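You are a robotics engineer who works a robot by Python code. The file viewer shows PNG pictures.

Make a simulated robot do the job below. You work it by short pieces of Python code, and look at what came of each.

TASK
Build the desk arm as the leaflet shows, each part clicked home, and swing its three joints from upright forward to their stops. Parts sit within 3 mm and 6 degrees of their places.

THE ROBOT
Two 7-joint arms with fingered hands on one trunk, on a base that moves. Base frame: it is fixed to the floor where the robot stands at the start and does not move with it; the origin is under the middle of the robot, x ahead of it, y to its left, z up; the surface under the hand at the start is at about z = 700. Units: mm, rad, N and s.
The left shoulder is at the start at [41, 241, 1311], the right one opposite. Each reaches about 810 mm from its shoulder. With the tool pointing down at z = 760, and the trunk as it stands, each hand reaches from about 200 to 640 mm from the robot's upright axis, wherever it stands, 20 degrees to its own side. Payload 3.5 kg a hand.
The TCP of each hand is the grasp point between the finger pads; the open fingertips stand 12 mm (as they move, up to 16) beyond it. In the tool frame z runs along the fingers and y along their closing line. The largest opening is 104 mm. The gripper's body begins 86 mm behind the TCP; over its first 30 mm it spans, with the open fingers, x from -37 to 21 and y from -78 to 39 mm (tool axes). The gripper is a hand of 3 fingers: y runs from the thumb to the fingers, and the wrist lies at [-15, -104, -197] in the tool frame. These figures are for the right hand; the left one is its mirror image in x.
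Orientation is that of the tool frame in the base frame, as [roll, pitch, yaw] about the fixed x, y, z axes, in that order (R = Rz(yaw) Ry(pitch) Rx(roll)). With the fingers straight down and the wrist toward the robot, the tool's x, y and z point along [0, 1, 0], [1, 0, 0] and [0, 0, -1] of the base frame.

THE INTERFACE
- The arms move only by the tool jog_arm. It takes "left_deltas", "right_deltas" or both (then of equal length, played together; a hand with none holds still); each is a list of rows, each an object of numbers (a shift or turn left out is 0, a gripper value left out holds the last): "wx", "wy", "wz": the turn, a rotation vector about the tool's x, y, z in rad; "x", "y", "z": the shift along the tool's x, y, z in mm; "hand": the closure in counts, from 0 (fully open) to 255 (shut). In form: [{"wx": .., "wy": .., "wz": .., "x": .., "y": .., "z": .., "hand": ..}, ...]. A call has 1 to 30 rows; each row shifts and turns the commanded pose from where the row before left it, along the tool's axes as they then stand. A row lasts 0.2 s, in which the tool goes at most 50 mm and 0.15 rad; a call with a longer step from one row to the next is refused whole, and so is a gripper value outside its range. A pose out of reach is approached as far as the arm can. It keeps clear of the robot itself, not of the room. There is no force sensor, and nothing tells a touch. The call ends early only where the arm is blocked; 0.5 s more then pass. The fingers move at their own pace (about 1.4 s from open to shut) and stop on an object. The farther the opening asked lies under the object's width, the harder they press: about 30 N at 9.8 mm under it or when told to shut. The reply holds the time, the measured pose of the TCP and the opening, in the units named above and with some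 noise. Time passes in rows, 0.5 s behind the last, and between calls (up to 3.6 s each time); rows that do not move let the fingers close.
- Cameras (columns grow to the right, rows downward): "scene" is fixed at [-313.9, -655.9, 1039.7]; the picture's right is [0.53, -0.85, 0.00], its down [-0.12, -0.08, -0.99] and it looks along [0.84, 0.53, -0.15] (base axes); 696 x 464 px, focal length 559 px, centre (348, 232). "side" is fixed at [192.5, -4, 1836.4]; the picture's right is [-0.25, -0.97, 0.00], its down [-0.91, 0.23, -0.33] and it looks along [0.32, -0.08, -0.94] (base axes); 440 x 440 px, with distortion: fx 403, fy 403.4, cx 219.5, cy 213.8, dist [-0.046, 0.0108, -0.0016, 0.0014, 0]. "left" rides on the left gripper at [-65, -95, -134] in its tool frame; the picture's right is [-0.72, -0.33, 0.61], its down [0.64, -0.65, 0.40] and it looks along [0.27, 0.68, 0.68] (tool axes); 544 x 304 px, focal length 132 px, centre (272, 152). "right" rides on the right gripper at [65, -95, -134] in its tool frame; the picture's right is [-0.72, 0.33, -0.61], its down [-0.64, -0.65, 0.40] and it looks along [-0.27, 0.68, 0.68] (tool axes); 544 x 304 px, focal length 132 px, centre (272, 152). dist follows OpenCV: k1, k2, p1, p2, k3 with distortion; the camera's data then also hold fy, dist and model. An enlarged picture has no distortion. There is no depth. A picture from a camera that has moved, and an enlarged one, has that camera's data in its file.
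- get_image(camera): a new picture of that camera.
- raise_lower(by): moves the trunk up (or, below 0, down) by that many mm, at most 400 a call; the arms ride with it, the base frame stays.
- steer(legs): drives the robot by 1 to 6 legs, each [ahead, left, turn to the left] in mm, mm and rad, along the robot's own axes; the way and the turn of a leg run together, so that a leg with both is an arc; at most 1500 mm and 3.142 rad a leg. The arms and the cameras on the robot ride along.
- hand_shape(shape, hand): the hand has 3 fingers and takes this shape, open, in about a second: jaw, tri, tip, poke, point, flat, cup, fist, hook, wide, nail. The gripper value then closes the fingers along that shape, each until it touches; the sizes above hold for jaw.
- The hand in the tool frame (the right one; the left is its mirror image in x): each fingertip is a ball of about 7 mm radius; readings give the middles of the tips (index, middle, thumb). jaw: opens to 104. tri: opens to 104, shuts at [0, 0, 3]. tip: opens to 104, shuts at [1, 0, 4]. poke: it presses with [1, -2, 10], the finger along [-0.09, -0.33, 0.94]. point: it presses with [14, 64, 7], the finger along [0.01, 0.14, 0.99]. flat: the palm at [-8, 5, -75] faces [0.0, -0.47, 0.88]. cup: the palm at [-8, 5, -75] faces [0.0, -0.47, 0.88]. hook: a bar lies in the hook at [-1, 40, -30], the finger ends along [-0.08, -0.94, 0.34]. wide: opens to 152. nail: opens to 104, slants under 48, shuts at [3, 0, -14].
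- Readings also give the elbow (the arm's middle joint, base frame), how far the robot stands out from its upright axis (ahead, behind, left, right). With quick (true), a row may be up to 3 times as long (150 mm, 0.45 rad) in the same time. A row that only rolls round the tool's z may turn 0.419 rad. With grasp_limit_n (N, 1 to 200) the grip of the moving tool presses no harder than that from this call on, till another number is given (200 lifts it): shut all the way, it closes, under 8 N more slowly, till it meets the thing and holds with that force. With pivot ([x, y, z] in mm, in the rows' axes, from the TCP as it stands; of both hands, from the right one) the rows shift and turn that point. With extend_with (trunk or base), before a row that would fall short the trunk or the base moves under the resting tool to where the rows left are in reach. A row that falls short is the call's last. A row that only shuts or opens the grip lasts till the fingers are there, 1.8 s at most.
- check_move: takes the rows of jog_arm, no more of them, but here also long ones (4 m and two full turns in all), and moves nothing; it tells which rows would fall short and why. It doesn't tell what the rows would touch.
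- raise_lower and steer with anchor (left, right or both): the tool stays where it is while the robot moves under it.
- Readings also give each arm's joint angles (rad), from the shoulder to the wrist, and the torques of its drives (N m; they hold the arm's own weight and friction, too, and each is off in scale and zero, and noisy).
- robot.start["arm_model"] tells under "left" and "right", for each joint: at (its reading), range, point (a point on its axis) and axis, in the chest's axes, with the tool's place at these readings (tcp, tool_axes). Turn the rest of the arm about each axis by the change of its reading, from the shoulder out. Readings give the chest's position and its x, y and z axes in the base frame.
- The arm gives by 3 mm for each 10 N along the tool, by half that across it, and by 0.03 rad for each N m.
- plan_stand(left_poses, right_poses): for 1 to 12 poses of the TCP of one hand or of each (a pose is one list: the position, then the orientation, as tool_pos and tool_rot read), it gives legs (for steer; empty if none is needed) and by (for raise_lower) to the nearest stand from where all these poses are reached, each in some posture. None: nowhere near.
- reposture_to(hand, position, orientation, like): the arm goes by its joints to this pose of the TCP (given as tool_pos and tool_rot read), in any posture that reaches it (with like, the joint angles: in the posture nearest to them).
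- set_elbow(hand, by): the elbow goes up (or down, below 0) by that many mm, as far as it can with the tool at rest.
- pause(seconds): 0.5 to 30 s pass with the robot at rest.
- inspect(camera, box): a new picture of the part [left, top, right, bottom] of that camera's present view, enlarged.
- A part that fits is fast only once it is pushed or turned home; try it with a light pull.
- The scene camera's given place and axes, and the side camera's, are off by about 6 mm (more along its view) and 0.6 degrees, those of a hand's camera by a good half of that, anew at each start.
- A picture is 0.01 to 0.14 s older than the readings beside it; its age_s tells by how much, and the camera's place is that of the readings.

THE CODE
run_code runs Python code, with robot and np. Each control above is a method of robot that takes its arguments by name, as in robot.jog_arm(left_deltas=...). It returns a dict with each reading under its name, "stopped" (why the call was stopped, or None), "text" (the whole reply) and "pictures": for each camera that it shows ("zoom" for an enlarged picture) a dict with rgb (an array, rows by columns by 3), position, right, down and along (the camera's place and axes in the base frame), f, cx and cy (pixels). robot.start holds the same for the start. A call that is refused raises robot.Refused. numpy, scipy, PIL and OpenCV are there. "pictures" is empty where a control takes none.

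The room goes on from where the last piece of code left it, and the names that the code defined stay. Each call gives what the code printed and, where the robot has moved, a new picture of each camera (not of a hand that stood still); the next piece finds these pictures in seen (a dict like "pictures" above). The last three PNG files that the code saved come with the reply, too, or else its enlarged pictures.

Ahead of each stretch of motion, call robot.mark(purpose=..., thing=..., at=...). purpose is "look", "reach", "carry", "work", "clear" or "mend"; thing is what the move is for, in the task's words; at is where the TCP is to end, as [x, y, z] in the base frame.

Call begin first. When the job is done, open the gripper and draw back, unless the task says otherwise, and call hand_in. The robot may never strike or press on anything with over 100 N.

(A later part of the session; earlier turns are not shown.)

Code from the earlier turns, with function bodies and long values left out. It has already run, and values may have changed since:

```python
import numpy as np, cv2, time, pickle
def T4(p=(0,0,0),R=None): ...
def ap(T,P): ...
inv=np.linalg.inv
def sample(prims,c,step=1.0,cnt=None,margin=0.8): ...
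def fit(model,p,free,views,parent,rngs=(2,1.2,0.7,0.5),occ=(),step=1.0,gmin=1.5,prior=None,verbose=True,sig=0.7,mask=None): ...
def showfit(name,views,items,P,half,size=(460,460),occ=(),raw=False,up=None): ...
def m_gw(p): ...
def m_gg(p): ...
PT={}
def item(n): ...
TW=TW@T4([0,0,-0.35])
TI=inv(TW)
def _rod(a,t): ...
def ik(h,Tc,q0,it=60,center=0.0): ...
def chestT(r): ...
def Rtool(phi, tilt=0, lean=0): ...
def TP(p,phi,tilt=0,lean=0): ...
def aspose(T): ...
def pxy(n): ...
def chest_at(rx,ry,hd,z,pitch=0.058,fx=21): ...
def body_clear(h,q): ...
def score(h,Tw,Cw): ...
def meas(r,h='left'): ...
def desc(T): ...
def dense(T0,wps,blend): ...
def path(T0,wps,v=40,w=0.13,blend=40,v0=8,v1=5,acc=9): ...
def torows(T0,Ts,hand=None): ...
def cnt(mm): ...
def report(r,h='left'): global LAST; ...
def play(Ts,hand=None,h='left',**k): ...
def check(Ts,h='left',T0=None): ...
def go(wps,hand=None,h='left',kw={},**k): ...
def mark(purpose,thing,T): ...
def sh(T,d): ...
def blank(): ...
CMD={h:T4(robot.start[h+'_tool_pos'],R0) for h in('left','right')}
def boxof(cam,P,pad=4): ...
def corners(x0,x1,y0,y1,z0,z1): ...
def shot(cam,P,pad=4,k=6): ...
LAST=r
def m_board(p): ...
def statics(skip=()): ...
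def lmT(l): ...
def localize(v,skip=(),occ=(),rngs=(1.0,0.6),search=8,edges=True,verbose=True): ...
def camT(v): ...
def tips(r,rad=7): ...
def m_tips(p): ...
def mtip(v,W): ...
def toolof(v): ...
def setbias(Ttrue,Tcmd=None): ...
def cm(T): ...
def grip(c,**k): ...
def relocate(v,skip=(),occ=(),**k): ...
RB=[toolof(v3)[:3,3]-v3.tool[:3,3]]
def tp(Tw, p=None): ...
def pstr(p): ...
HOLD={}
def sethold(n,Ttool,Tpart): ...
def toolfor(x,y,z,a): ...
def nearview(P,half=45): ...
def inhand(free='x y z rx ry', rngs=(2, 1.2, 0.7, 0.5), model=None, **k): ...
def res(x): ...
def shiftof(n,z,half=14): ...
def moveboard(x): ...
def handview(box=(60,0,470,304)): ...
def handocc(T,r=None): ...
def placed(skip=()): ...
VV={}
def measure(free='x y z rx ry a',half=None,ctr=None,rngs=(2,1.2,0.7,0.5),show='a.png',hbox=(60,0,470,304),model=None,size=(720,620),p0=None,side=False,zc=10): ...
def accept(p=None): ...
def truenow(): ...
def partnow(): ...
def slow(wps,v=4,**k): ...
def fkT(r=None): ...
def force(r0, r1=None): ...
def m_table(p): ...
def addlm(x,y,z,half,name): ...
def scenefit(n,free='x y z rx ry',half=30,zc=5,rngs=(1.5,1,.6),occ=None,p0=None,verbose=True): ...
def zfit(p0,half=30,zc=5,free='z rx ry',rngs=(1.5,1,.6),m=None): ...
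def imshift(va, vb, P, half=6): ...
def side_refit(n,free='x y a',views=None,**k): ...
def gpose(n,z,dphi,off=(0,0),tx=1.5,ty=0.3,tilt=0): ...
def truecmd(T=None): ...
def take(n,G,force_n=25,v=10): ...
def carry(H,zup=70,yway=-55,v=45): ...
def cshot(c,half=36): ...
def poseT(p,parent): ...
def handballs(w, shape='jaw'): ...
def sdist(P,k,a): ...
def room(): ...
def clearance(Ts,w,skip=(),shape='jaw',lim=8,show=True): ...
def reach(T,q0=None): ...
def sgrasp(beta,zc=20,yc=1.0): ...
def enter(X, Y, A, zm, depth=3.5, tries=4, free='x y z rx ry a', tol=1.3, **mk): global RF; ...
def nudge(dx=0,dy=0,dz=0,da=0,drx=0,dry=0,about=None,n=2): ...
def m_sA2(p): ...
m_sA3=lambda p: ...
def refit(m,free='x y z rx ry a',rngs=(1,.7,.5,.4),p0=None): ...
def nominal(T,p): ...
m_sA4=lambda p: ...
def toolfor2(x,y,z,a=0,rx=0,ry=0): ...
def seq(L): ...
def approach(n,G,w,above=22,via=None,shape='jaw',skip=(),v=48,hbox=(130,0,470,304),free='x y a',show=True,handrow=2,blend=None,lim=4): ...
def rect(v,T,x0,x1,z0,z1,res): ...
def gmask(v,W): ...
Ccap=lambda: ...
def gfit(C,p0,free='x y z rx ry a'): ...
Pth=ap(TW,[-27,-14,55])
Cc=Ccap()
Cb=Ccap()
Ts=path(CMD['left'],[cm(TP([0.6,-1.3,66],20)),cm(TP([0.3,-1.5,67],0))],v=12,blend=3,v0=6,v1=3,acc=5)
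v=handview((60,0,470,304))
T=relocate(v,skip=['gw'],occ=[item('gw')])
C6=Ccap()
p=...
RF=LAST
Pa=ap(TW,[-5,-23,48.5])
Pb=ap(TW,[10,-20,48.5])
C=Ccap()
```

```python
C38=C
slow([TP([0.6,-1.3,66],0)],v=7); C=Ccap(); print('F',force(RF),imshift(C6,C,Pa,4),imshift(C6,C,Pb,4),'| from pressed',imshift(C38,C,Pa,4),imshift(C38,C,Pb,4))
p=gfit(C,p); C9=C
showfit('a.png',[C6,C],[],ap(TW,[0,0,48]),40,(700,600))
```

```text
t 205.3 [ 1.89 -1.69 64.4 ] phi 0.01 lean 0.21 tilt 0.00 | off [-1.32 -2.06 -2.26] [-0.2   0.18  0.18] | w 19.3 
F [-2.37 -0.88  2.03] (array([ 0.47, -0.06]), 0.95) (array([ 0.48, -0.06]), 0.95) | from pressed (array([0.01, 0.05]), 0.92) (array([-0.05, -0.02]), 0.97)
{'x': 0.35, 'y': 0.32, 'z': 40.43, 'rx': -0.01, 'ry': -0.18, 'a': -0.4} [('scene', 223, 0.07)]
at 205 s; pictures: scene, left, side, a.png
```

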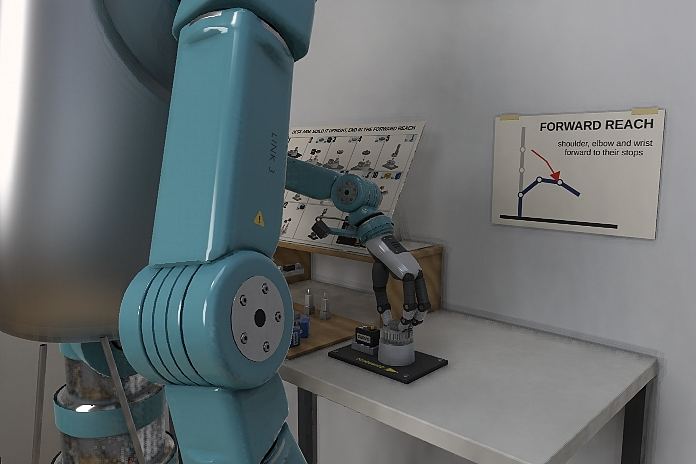

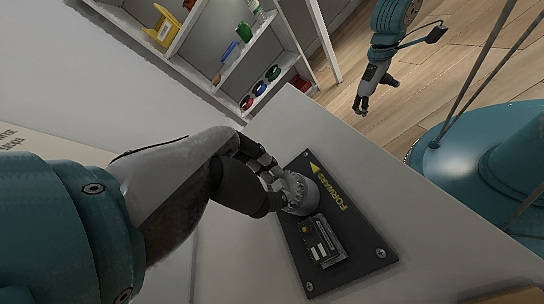

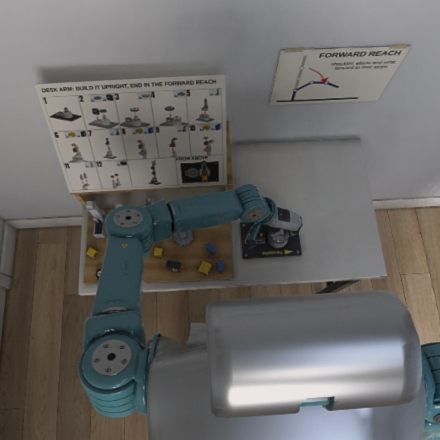

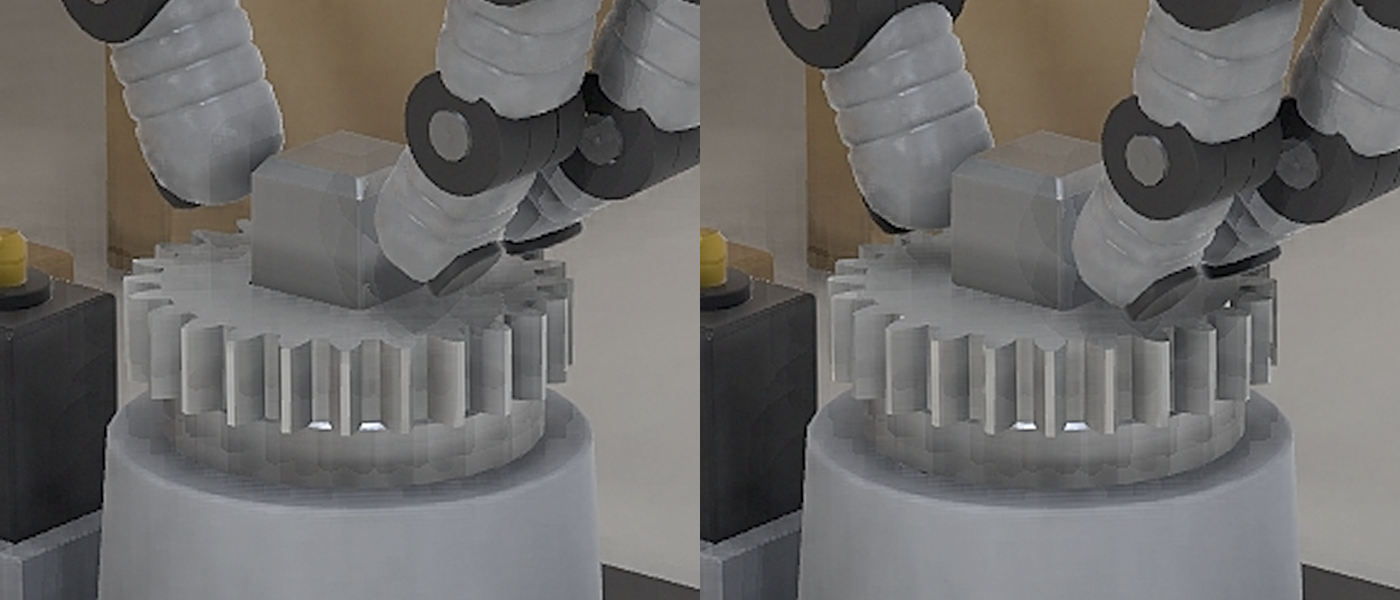

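```python
PT['gw'][1].update(x=0.3,y=0.3,z=40.43,a=-0.2,rx=0,ry=0,placed=True)
print(PT['gg'][1])
G=gpose('gg',21.4,28,tx=2.0,ty=-1.0); print(desc(G),reach(cm(G)))
mark('reach','gray gear',G)
via=[TP([0,-1.3,92],0),TP([-110,0,100],12),sh(G,[25,-4,55])]
vv=approach('gg',G,34,above=20,via=via,skip=['gw','base','bear'],handrow=2,blend=[18,60,30],free='x y a')
print(PT['gg'][1])
```

```text
{'x': -272.8508961338938, 'y': 19.974271907405473, 'z': 0, 'a': np.float64(-1.3679792452406494), 'r0': 26, 'r1': 29.5, 'n': 28, 'ph': -6.284324842678301, 'h': 8.028919536427457, 'rh': 9.854139448603979, 'hh': 18.690916354265816, 'wt': 0.13220287453397578, 'wr': 0.3736488281170503}
[-272.85   17.74   21.4 ] phi 26.63 lean 0.00 tilt 0.00 (0.77, array([ 0.94,  0.96, -1.52,  1.75,  1.15, -0.47, -0.22]))
clear {}
t 208.1 [-272.25   18.46   40.4 ] phi 26.19 lean -0.15 tilt -0.11 | off [-2.01 -0.94 -1.66] [-0.23 -0.21 -0.27] | w 32.4 
loc: 14 pts 0.23, 2147 edges 0.33; sd [0.05 0.05 0.02] ex [ 1.84 -5.26  1.82] [ 0.05 -0.06  0.06]
true - reading [-1.07 -1.51  1.2 ] [-0.07  0.07  0.07]
true [-273.32   16.95   41.6 ] phi 26.26 lean -0.06 tilt -0.15 bias [-3.08 -2.45 -0.46] [-0.3  -0.14 -0.2 ]
gg {'x': -272.89, 'y': 20.14, 'a': -1.32} [('left', 385, 0.09)]
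{'x': -272.89205078535196, 'y': 20.135700668066328, 'z': 0, 'a': -1.3163784442679212, 'r0': 26, 'r1': 29.5, 'n': 28, 'ph': -6.284324842678301, 'h': 8.028919536427457, 'rh': 9.854139448603979, 'hh': 18.690916354265816, 'wt': 0.13220287453397578, 'wr': 0.3736488281170503}
at 208 s; pictures: scene, left, side, a.png
```

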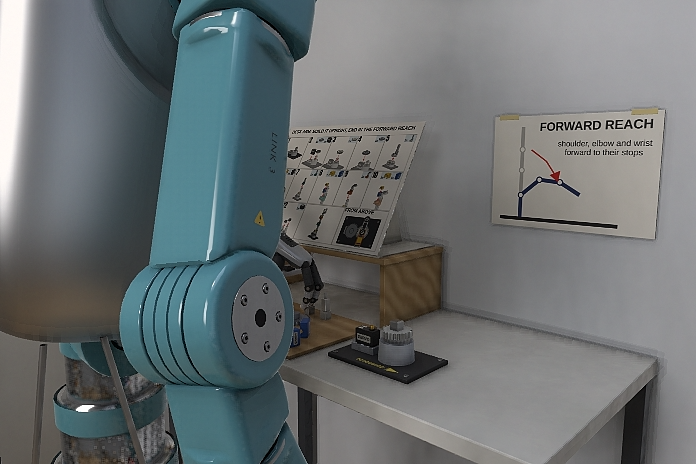

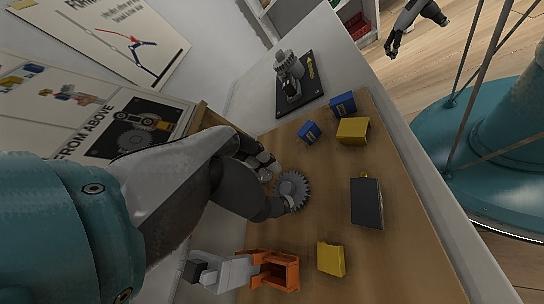

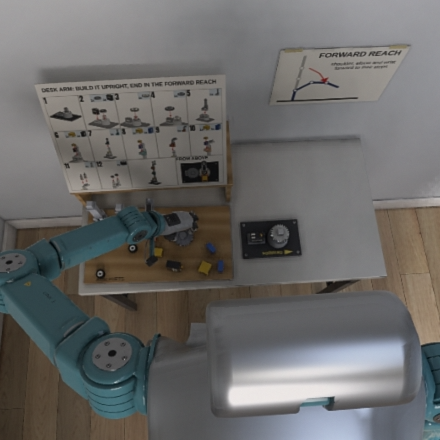

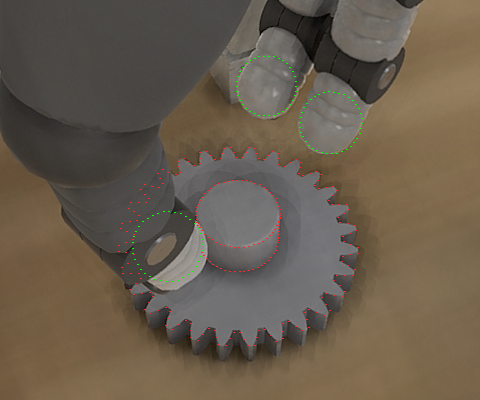

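```python
G=gpose('gg',21.0,28,tx=2.0,ty=-1.0)
r=take('gg',G,force_n=10)
v=handview((130,0,470,304)); T=relocate(v,skip=['gg'],occ=[item('gg')]); setbias(T)
p=fit(m_gg,PT['gg'][1],'x y a',[v],TW,occ=[handocc(T)],rngs=(1.5,1,.6),step=.7); PT['gg'][1]=p; sethold('gg',T,poseT(p,TW))
showfit('b.png',[v],[(m_gg(p),poseT(p,TW)),(tips(LAST),T)],ap(TW,[p['x'],p['y'],12]),48,(700,600))
A=6.28-12.857*0
mark('carry','gray gear',toolfor(-52.5,0,40.4,A))
go([sh(CMD['left'],[2,0,24])],v=12,v0=4,v1=6,acc=4)
v,p,d=inhand('x y z rx ry a')
showfit('a.png',[v],[(m_gg(p),poseT(p,TW))],ap(TW,[p['x'],p['y'],p['z']+12]),48,(700,600))
```

```text
t 209.1 [-271.39   19.85   20.5 ] phi 26.76 lean 0.09 tilt 0.40 | off [-1.58 -0.5  -0.96] [ 0.02  0.12 -0.12] | w 32.5 
t 210.2 [-271.29   19.87   20.9 ] phi 26.76 lean -0.02 tilt 0.40 | off [-1.48 -0.49 -0.56] [ 0.07  0.02 -0.12] | w 16.8 
[[-6.1, 19.6, 3.8], [11.2, 12.0, 5.1], [-0.3, -17.6, 3.4]]
in tool [ 2.  1. 21.]
loc: 12 pts 0.20, 2018 edges 0.39; sd [0.05 0.04 0.02] ex [ 2.23 -4.13  1.97] [ 0.02 -0.03  0.03]
true - reading [-1.45 -1.96  0.5 ] [-0.1   0.06  0.02]
true [-272.74   17.91   21.4 ] phi 26.78 lean 0.07 tilt 0.34 bias [-2.93 -2.44 -0.06] [-0.03  0.08 -0.11]
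{'x': -274.67, 'y': 20.09, 'a': 2.28} [('left', 157, 0.1)]
in tool [ 2.68 -0.71 21.42]
t 211.5 [-269.24   20.87   45.1 ] phi 26.76 lean 0.09 tilt 0.40 | off [-1.43  0.51 -0.36] [ 0.02  0.12 -0.12] | w 14.0 
slip {'x': np.float64(2.62), 'y': np.float64(0.98), 'z': np.float64(-1.27), 'rx': np.float64(-1.1), 'ry': np.float64(0.08), 'a': np.float64(-1.92)}
at 212 s; pictures: scene, left, side, b.png, a.png
```

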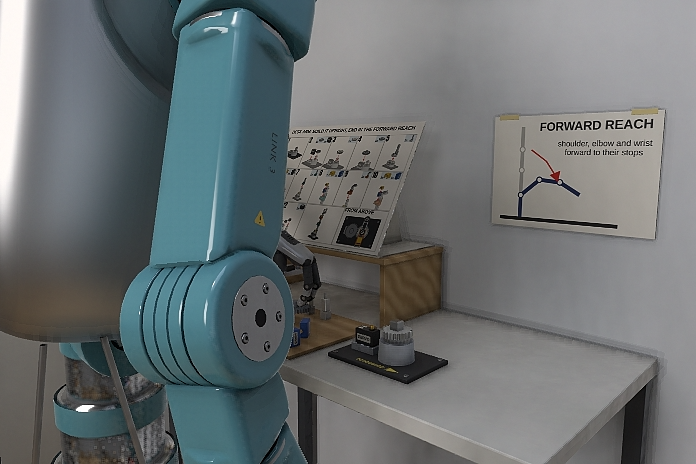

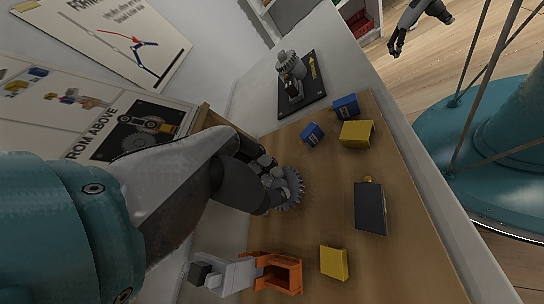

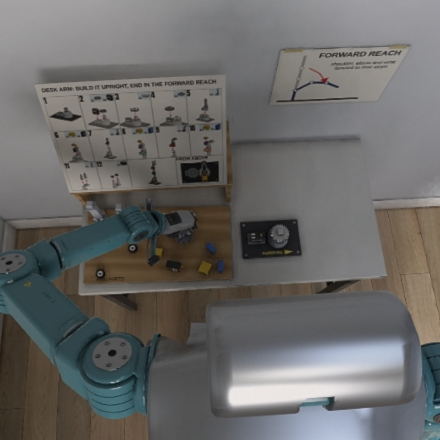

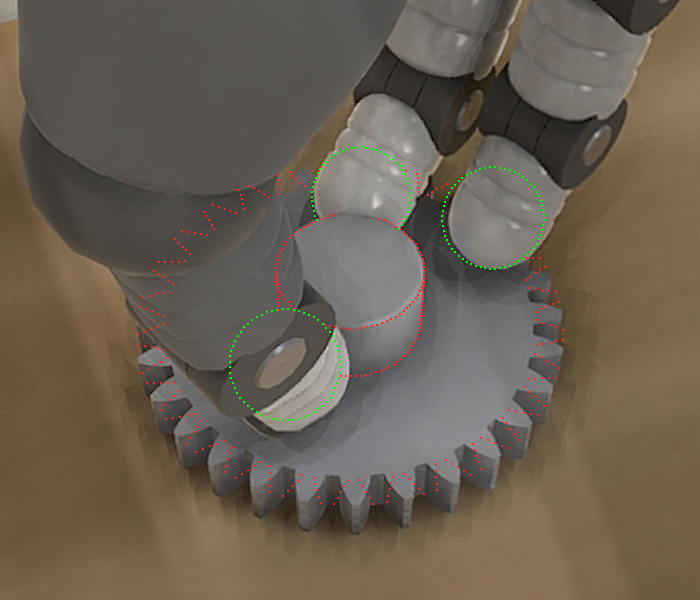

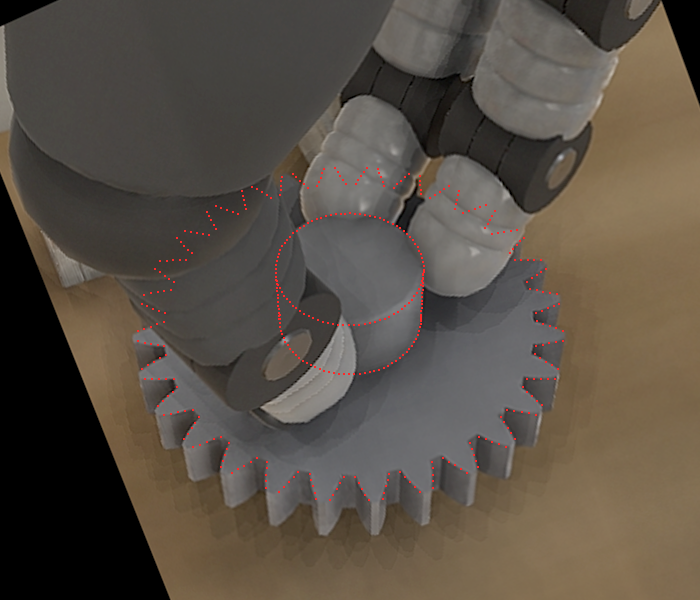

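```python
sethold('gg',toolof(v),poseT(p,TW)); print(pstr(p))
A=6.28-12.857*np.round((6.28-p['a'])/12.857); print('A',A)
H=toolfor(-52.5,0,54,A); print(desc(H)); c=TI@truecmd()
w1=TW@T4([c[0,3]+20,c[1,3]-3,98],c[:3,:3]); w2=sh(H,[-50,2,20])
Ts=path(CMD['left'],[cm(w1),cm(w2),cm(sh(H,[0,0,9])),cm(H)],blend=[30,40,7],v=36,v0=6,v1=3,acc=7)
cl=clearance([truecmd(T) for T in Ts],14,skip=['gg']); 
assert all(x[0]>2 for x in cl.values()) and check(Ts)
play(Ts)
p=measure('x y z rx ry a',zc=3,half=45)
print(pstr(p),'expected',pstr(tp(VV['T']@HOLD['T'])))
```

```text
in tool [ 2.36  2.07 22.68]
x -270.01 y 22.08 z 22.93 rx -1.05 ry 0.12 a 0.34
A 6.28
[-52.85  -3.64  76.6 ] phi 32.70 lean -0.49 tilt 1.29
clear {}
t 214.3 [-53.31  -2.06  74.8 ] phi 32.94 lean -0.49 tilt 0.86 | off [-3.38 -0.86 -1.87] [-0.38 -0.16  0.13] | w 12.2 
loc: 27 pts 0.14, 897 edges 0.32; sd [0.07 0.08 0.06] ex [ 0.7  -3.81  2.17] [-0.04  0.04  0.03]
true - reading [-0.16 -0.87  1.93] [-0.02  0.06 -0.09]
{'x': -54.18, 'y': -0.76, 'z': 55.27, 'rx': -0.73, 'ry': 0.61, 'a': 6.79} [('left', 109, 0.1), ('scene', 177, 0.07)]
x -54.18 y -0.76 z 55.27 rx -0.73 ry 0.61 a 6.79 expected x -53.05 y 0.56 z 54.11 rx -0.37 ry -0.17 a 6.43
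at 214 s; pictures: scene, left, side, a.png
```

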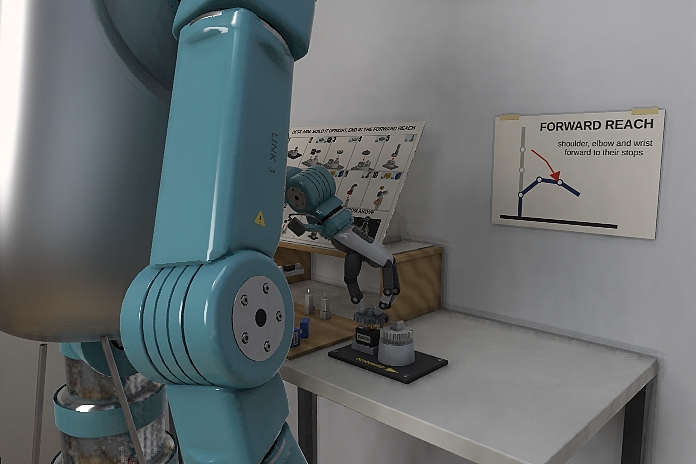

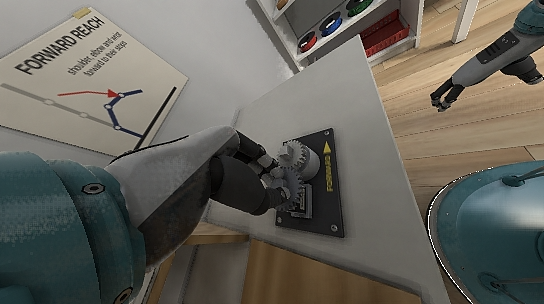

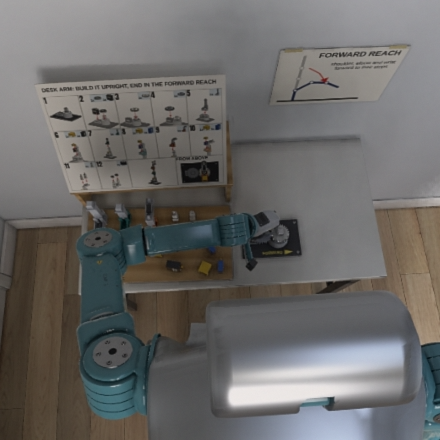

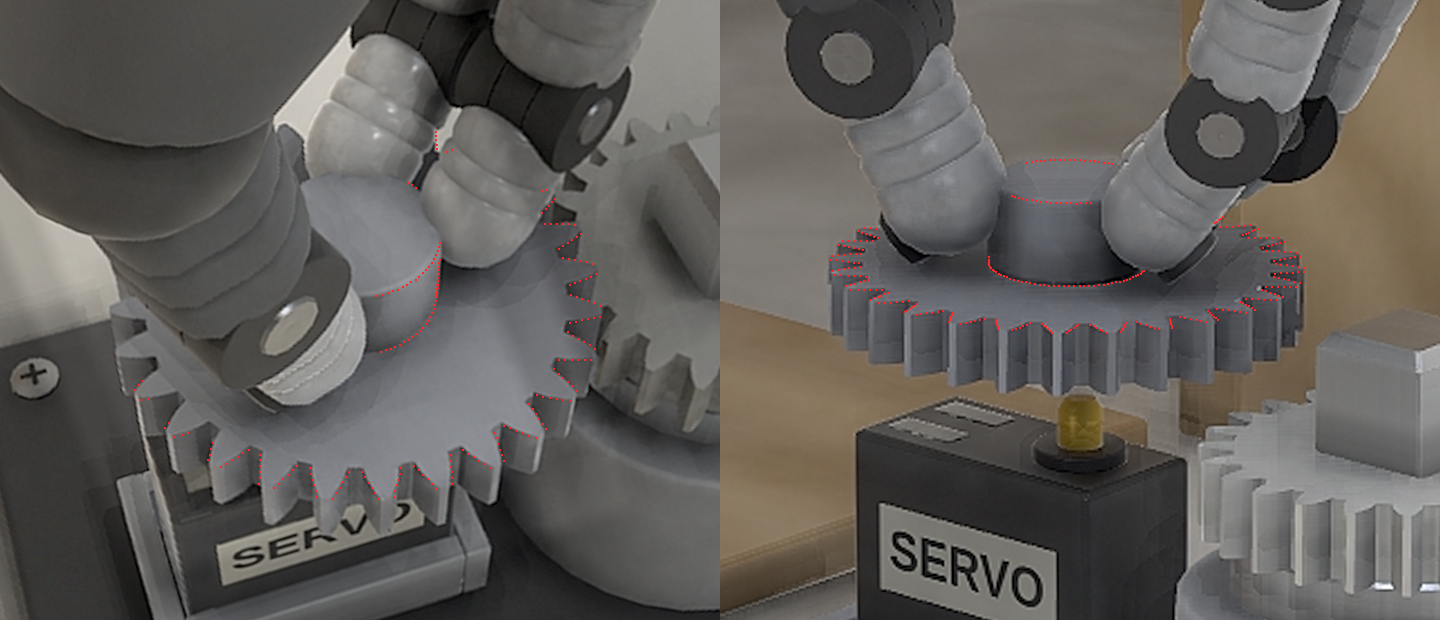

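```python
accept(); RF=LAST; X,Y=-52.4,-0.3
slow([toolfor(X,Y,52.0,A),toolfor(X,Y,47.0,A)],v=2.5,blend=0.8); print('F',force(RF))
p=measure('x y z rx ry a',zc=3,half=45,ctr=[-40,0,50])
print(pstr(p),'expected',pstr(tp(VV['T']@HOLD['T'])))
```

```text
moved in hand [-1.26 -1.19  1.16] [-0.26  0.82  0.36]
true [-53.47  -2.93  76.73] phi 32.85 lean -0.43 tilt 0.88 bias [-3.55 -1.73  0.07] [-0.4  -0.09  0.04]
t 215.4 [-49.96  -1.43  68.2 ] phi 32.30 lean -0.84 tilt 1.55 | off [-1.57 -0.41 -0.17] [-0.34  0.54  0.01] | w 12.2 
F [ 1.05 -0.23 -0.39]
loc: 26 pts 0.12, 875 edges 0.33; sd [0.07 0.08 0.06] ex [ 1.17 -3.49  1.76] [0.06 0.08 0.01]
true - reading [-1.57 -1.23  0.12] [-0.03 -0.07  0.01]
{'x': -52.18, 'y': -0.14, 'z': 46.74, 'rx': -0.0, 'ry': 0.54, 'a': 6.23} [('left', 108, 0.1), ('scene', 176, 0.06)]
x -52.18 y -0.14 z 46.74 rx -0.00 ry 0.54 a 6.23 expected x -52.20 y -0.20 z 46.89 rx 0.03 ry 0.56 a 6.25
at 215 s; pictures: scene, left, side, a.png
```

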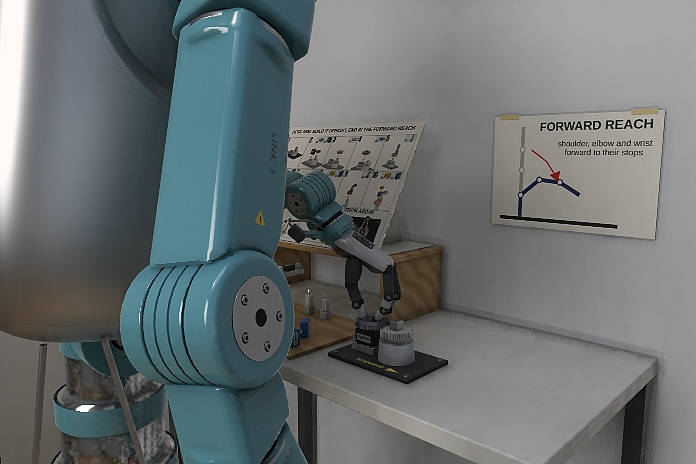

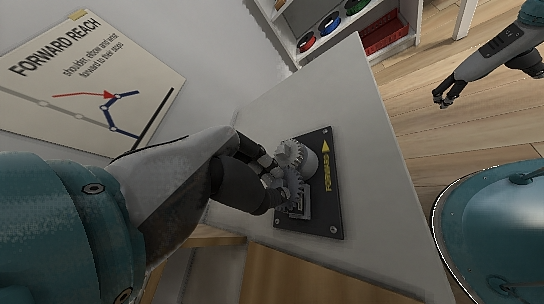

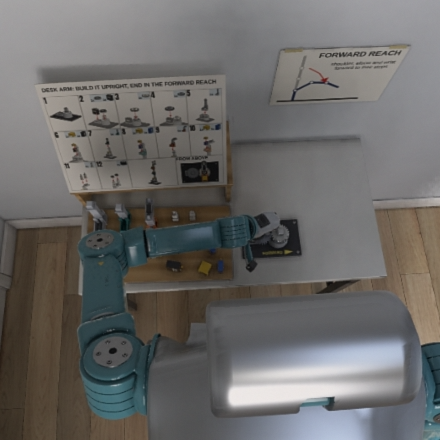

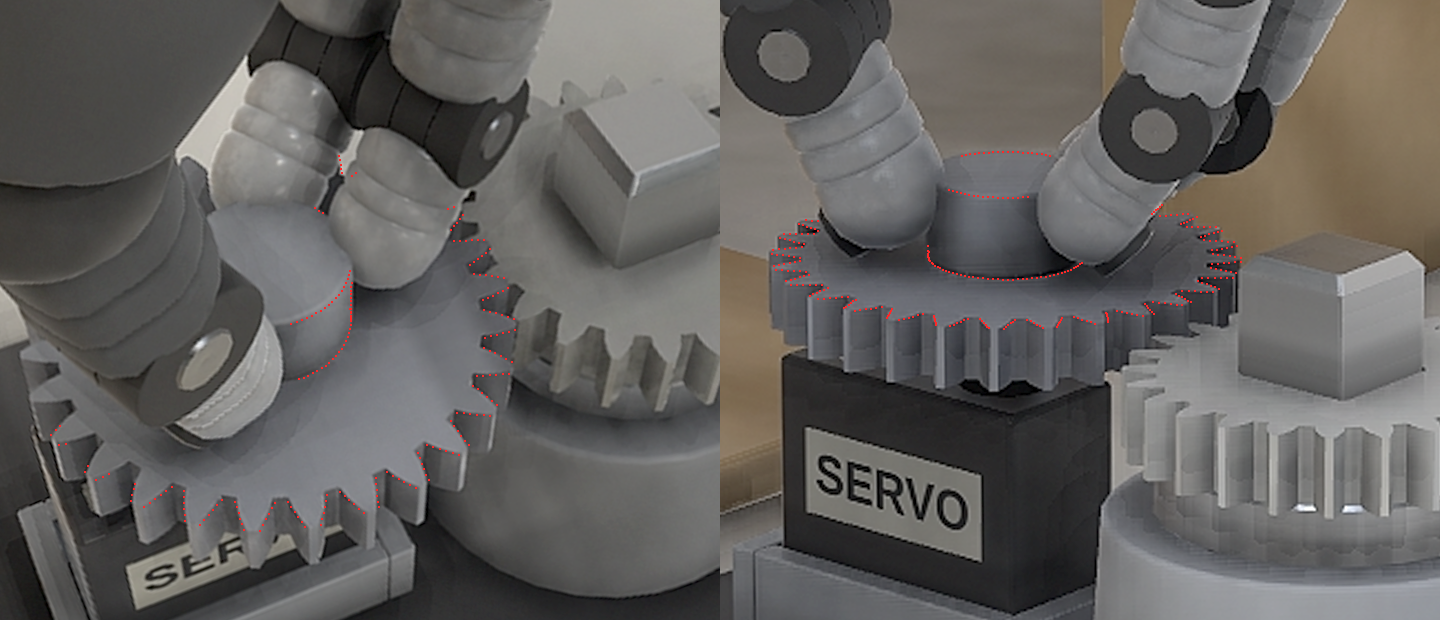

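```python
accept(); RF=LAST; mark('work','gray gear',toolfor(X,Y,40.4,A))
slow([toolfor(X,Y,38.5,A)],v=2.5); print('F',force(RF))
p=measure('x y z rx ry a',zc=3,half=45,ctr=[-40,0,48])
print(pstr(p),'expected',pstr(tp(VV['T']@HOLD['T'])))
```

```text
moved in hand [ 0.04  0.05 -0.15] [-0.03 -0.01 -0.02]
true [-51.54  -2.66  68.32] phi 32.31 lean -0.88 tilt 1.48 bias [-3.14 -1.64 -0.05] [-0.37  0.47  0.01]
t 216.7 [-51.86  -2.2   60.5 ] phi 32.29 lean -1.58 tilt 1.09 | off [-3.03 -1.02  0.36] [-0.33  0.21 -0.06] | w 14.8 
F [ 0.11  0.64 -3.64]
loc: 26 pts 0.14, 802 edges 0.35; sd [0.07 0.08 0.06] ex [ 0.97 -4.7   2.69] [0.13 0.12 0.05]
true - reading [-0.14 -0.95  1.41] [-0.06  0.03  0.01]
{'x': -52.2, 'y': -0.22, 'z': 41.05, 'rx': 0.79, 'ry': -0.93, 'a': 5.79} [('left', 105, 0.1), ('scene', 166, 0.07)]
x -52.20 y -0.22 z 41.05 rx 0.79 ry -0.93 a 5.79 expected x -52.35 y -0.63 z 40.32 rx -0.03 ry -0.23 a 6.22
at 217 s; pictures: scene, left, side, a.png
```

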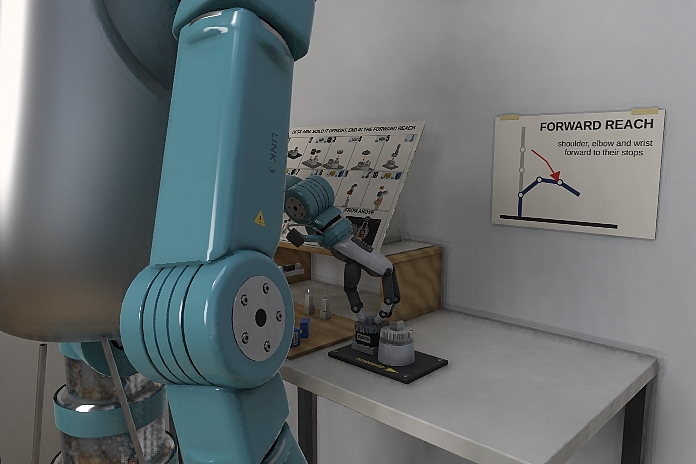

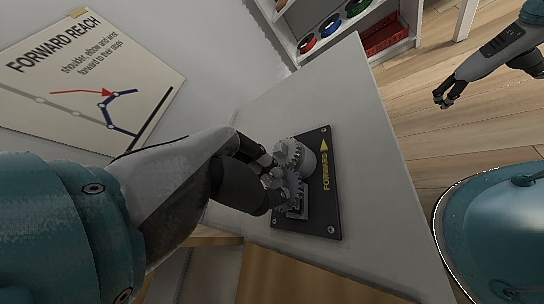

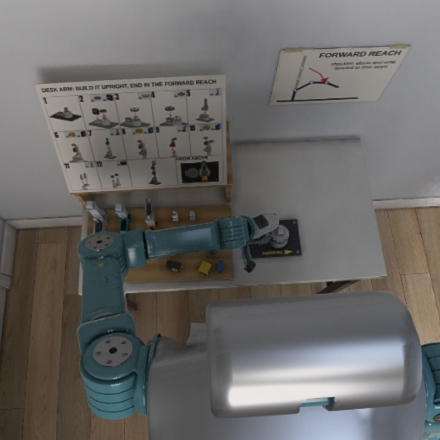

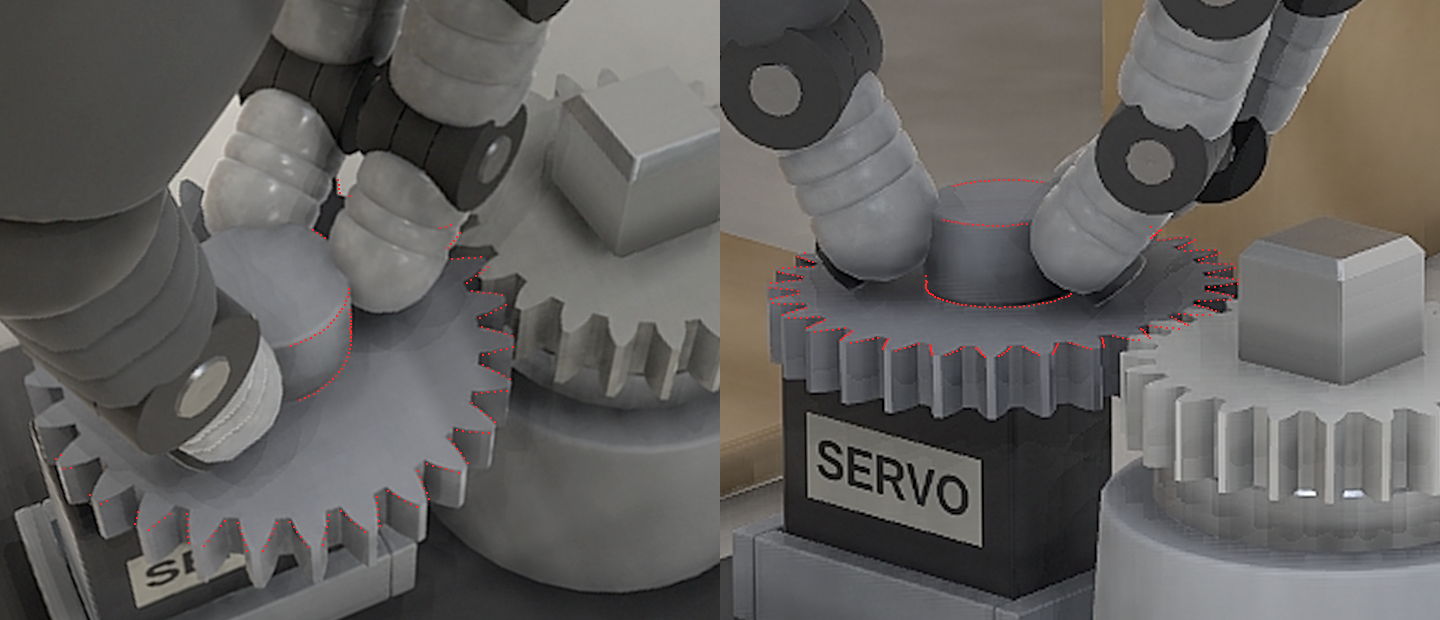

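```python
Ccap=lambda: cshot([-50,0,42],42)
def ggfit(C,p0,free='x y z rx ry a'):
    return fit(m_gg,p0,free,[C],TW,occ=[handocc(T4(meas(LAST)[:3,3]+RB[0],meas(LAST)[:3,:3]))]+placed(['gg']),rngs=(1.5,1,.7,.5),prior=dict(x=.4,y=.4),step=.6)
C0=Ccap(); Pa=ap(TW,[-52,-29,46]); Pb=ap(TW,[-35,-24,46]); Ps=ap(TW,[-62,-10,24])
for z in (34.5,30,25):
    slow([toolfor(X-(38-z)*0.05,Y,z,A)],v=3); C=Ccap(); print('F',force(RF),imshift(C0,C,Pa,4),imshift(C0,C,Pb,4),'servo',imshift(C0,C,Ps,6)); p=ggfit(C,p)
showfit('a.png',[C0,C],[],ap(TW,[-50,0,45]),42,(700,600))
```

```text
t 217.1 [-51.42  -2.32  60.1 ] phi 32.35 lean -1.47 tilt 1.09 | off [-2.43 -1.14  3.96] [-0.4   0.31  0.  ] | w 15.0 
F [-1.08  1.45 -7.08] (array([ 0.16, -0.62]), 0.95) (array([ 0.21, -0.86]), 0.97) servo (array([-0.03, -0.1 ]), 0.98)
{'x': -52.18, 'y': -0.12, 'z': 40.25, 'rx': 0.53, 'ry': -0.18, 'a': 5.61} [('scene', 323, 0.06)]
t 217.8 [-50.61  -1.76  60.4 ] phi 32.24 lean -1.52 tilt 1.03 | off [-1.39 -0.58  8.76] [-0.41  0.23 -0.11] | w 15.3 
F [  0.41   1.76 -13.9 ] (array([ 0.33, -0.73]), 0.93) (array([ 0.33, -0.98]), 0.97) servo (array([ 0.09, -0.19]), 0.98)
{'x': -52.12, 'y': 0.04, 'z': 40.14, 'rx': 0.57, 'ry': -0.19, 'a': 5.54} [('scene', 321, 0.06)]
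t 218.5 [-50.61  -1.76  60.6 ] phi 32.12 lean -1.58 tilt 0.97 | off [-1.14 -0.58 13.96] [-0.43  0.15 -0.23] | w 13.7 
F [  6.15   4.87 -27.47] (array([ 0.4 , -0.86]), 0.95) (array([ 0.43, -1.13]), 0.96) servo (array([ 0.17, -0.27]), 0.98)
{'x': -52.25, 'y': 0.07, 'z': 40.04, 'rx': 0.71, 'ry': 0.05, 'a': 5.93} [('scene', 313, 0.06)]
at 219 s; pictures: scene, side, a.png
```

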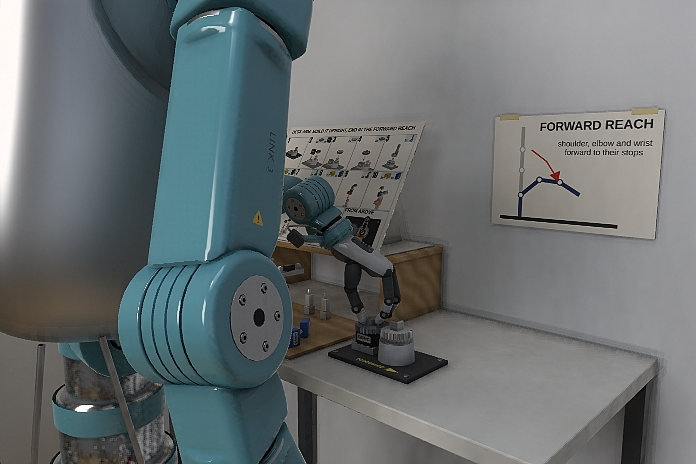

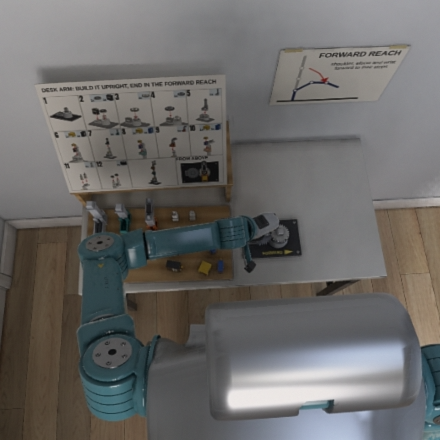

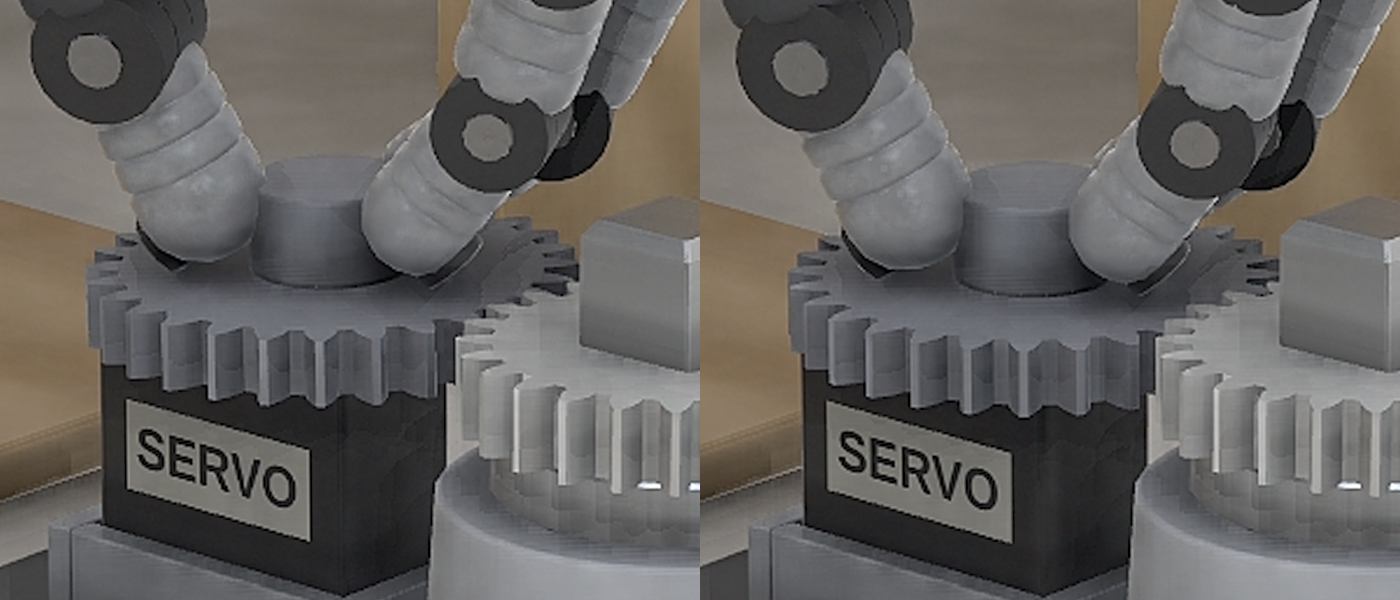

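```python
Pth=ap(TW,[-68,-10,60])
slow([toolfor(X,Y,39.3,A)],v=6); C1=Ccap(); print('F',force(RF),imshift(C0,C1,Pa,4),imshift(C0,C1,Pb,4),'servo',imshift(C0,C1,Ps,6))
for z in (40.6,41.8,43):
    play([cm(toolfor(X,Y,z,A))]); C=Ccap(); a=imshift(C1,C,Pa,4); print(z,'F',force(RF),a,imshift(C1,C,Pb,4),'servo',imshift(C1,C,Ps,6),'thumb',imshift(C1,C,Pth,6)); p=ggfit(C,p)
    if a is None or a[0][1]>0.5: break
showfit('a.png',[C1,C],[],ap(TW,[-50,0,45]),42,(700,600))
```

```text
t 219.6 [-50.12  -1.67  61.4 ] phi 32.18 lean -1.35 tilt 1.20 | off [-1.3  -0.48  0.46] [-0.36  0.46 -0.17] | w 12.9 
F [-1.41 -1.1  -1.09] (array([ 0.53, -0.51]), 0.92) (array([ 0.57, -0.78]), 0.94) servo (array([ 0.25, -0.03]), 0.99)
t 220.2 [-50.25  -0.98  62.3 ] phi 32.29 lean -1.47 tilt 1.09 | off [-1.43  0.2   0.06] [-0.4   0.31 -0.06] | w 12.8 
40.6 F [-1.37 -0.35  1.04] (array([-0.11,  0.15]), 0.97) (array([-0.02,  0.23]), 0.97) servo (array([-0.14,  0.1 ]), 0.97) thumb (array([-0.32,  0.35]), 0.94)
{'x': -52.32, 'y': 0.08, 'z': 40.45, 'rx': 0.45, 'ry': -0.14, 'a': 6.25} [('scene', 334, 0.07)]
t 220.6 [-51.96  -1.1   63.4 ] phi 32.41 lean -1.47 tilt 0.97 | off [-3.14  0.08 -0.04] [-0.49  0.24  0.06] | w 12.8 
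41.8 F [-1.85 -0.35  2.36] (array([-0.06,  0.79]), 0.98) (array([0.05, 0.86]), 0.98) servo (array([-0.1,  0.8]), 0.98) thumb (array([-0.28,  1.03]), 0.85)
{'x': -52.3, 'y': 0.23, 'z': 41.16, 'rx': 0.57, 'ry': -0.12, 'a': 6.08} [('scene', 335, 0.07)]
at 221 s; pictures: scene, side, a.png
```

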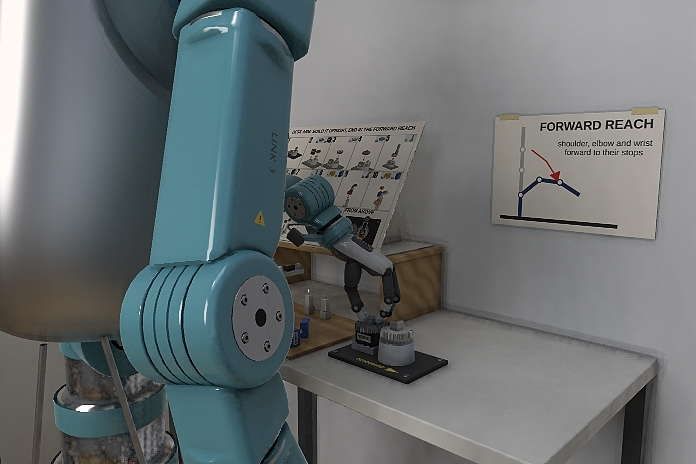

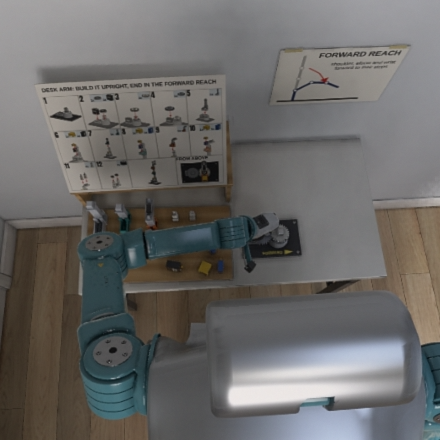

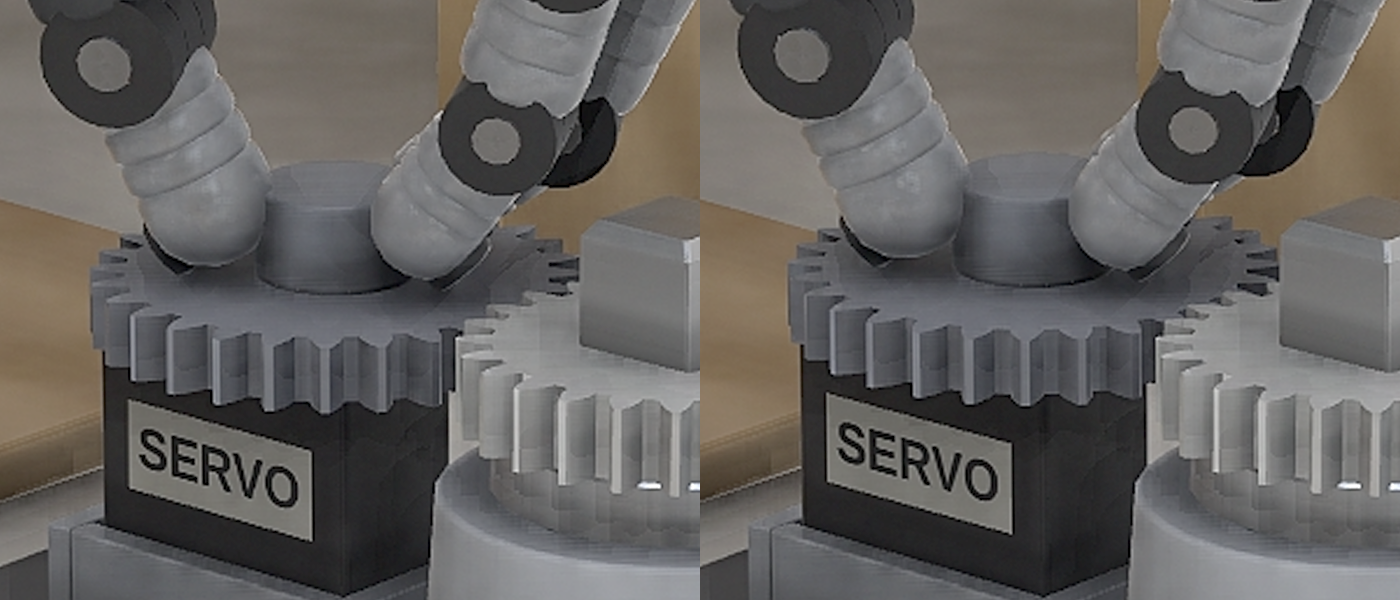

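```python
play([cm(toolfor(X,Y,z,A)) for z in (39,36,34.5,34.5,38.5)]); C=Ccap(); print('F',force(RF),imshift(C1,C,Pa,4),'servo',imshift(C1,C,Ps,6)); p=ggfit(C,p)
PT['gg'][1].update(x=p['x'],y=p['y'],z=p['z'],a=p['a'],rx=0,ry=0,placed=True)
def partpts(n,step=3):
    pr=PT[n][0](PT[n][1]); return sample([u for u in pr if u[0] in('box','cyl')],np.array([300,300,500.]),step,margin=0)[0]
def partclear(Ts,skip=(),lim=8):
    n=HOLD['n']; P0=ap(HOLD['T'],partpts(n)); obs=room(); obs.update({k:item(k) for k in PT if k!=n}); out={}
    W=np.vstack([ap(T,P0) for T in Ts])
    for k,(pr,To) in obs.items():
        if k in skip: continue
        P=ap(inv(To),W); d=np.min([sdist(P,kk,a) for kk,a,e in pr],0); i=d.argmin()
        if d[i]<lim: out[k]=(round(float(d[i]),1),int(i//len(P0)))
    print('part clear',out); return out
G=gpose('L1',136.5,0,tx=2.3,ty=0.3); print(desc(G),reach(cm(G)),reach(cm(sh(G,[0,0,25])))); clearance(G,30,skip=['L1'],lim=20)
```

```text
t 221.9 [-50.3   -0.17  61.1 ] phi 32.13 lean -1.35 tilt 1.03 | off [-1.48  1.01  0.96] [-0.5   0.37 -0.23] | w 12.8 
F [-1.2  -0.6  -0.31] (array([0.41, 0.08]), 0.96) servo (array([0.14, 0.03]), 0.99)
{'x': -52.28, 'y': 0.53, 'z': 40.24, 'rx': 0.3, 'ry': 0.06, 'a': 6.69} [('scene', 320, 0.08)]
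[-508.17   80.5   136.5 ] phi -1.37 lean 0.00 tilt 0.00 (0.61, array([ 1.09,  1.1 , -1.17,  1.06,  2.08, -1.36, -1.74])) (0.62, array([ 1.15,  1.14, -1.2 ,  1.12,  2.09, -1.38, -1.69]))
clear {'shelf': (18.3, [11, 27, -4], 0), 'leaflet': (18.4, [11, 27, -4], 0)}
at 222 s; pictures: scene, side, 2648_zoom.png
```

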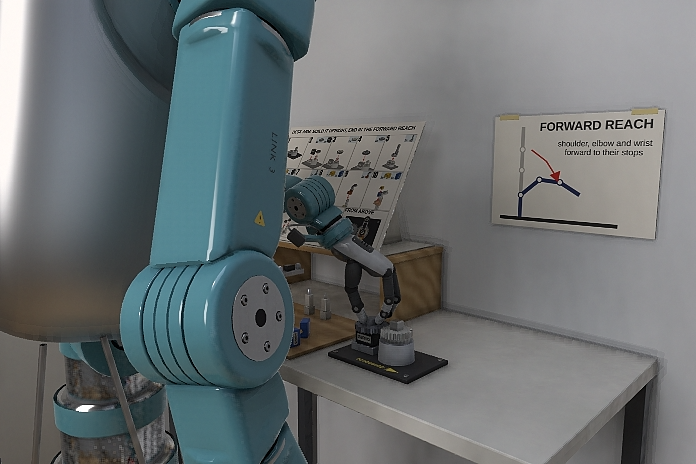

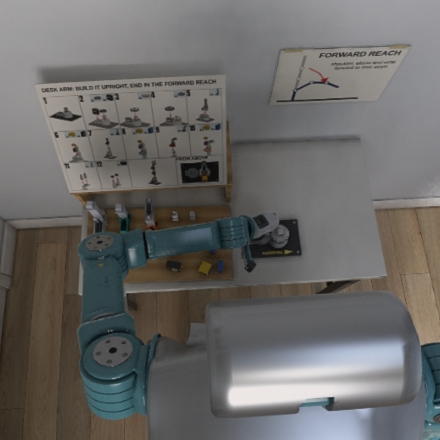

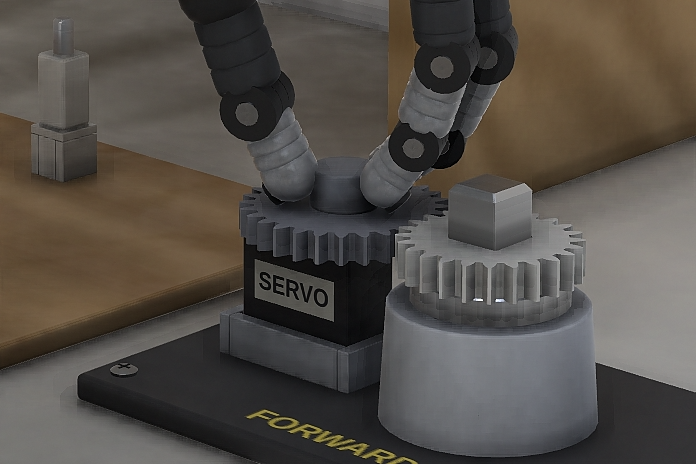

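```python
mark('clear','gray gear',sh(truecmd(),[0,0,25]))
play([CMD['left'],sh(CMD['left'],[0,0,2])],hand={0:cnt(28)},grasp_limit_n=30)
c=truecmd(); mark('reach','gray link',G)
via=[sh(c,[0,0,45]),TP([-250,25,170],12),sh(G,[45,-12,48])]
vv=approach('L1',G,30,above=20,via=via,skip=['gg','gw','base'],handrow=2,blend=[25,90,35],free='x y a',show=False,hbox=(130,0,544,304))
showfit('a.png',[vv],[item('L1'),item('L2'),(tips(LAST),vv.true)],ap(TW,[-500,70,85]),95,(900,900))
```

```text
t 223.6 [-52.47  -2.72  60.8 ] phi 32.29 lean -1.52 tilt 1.09 | off [-3.65 -1.54 -1.34] [-0.37  0.26 -0.06] | w 27.2 
clear {}
t 227.2 [-507.07   81.48  157.1 ] phi -1.43 lean -0.72 tilt 0.11 | off [-2.04 -0.66  0.55] [-0.28 -0.26 -0.05] | w 29.8 
loc: 58 pts 0.08, 3997 edges 0.26; sd [0.05 0.05 0.03] ex [ 1.8  -4.47  3.24] [ 0.18 -0.03  0.02]
true - reading [-0.24 -2.05  0.47] [-0.11  0.07  0.11]
true [-507.31   79.43  157.57] phi -1.31 lean -0.65 tilt 0.00 bias [-2.28 -2.71  1.02] [-0.38 -0.19  0.07]
L1 {'x': -508.41, 'y': 82.52, 'a': -1.25} [('left', 2256, 0.18)]
at 227 s; pictures: scene, left, side, a.png
```

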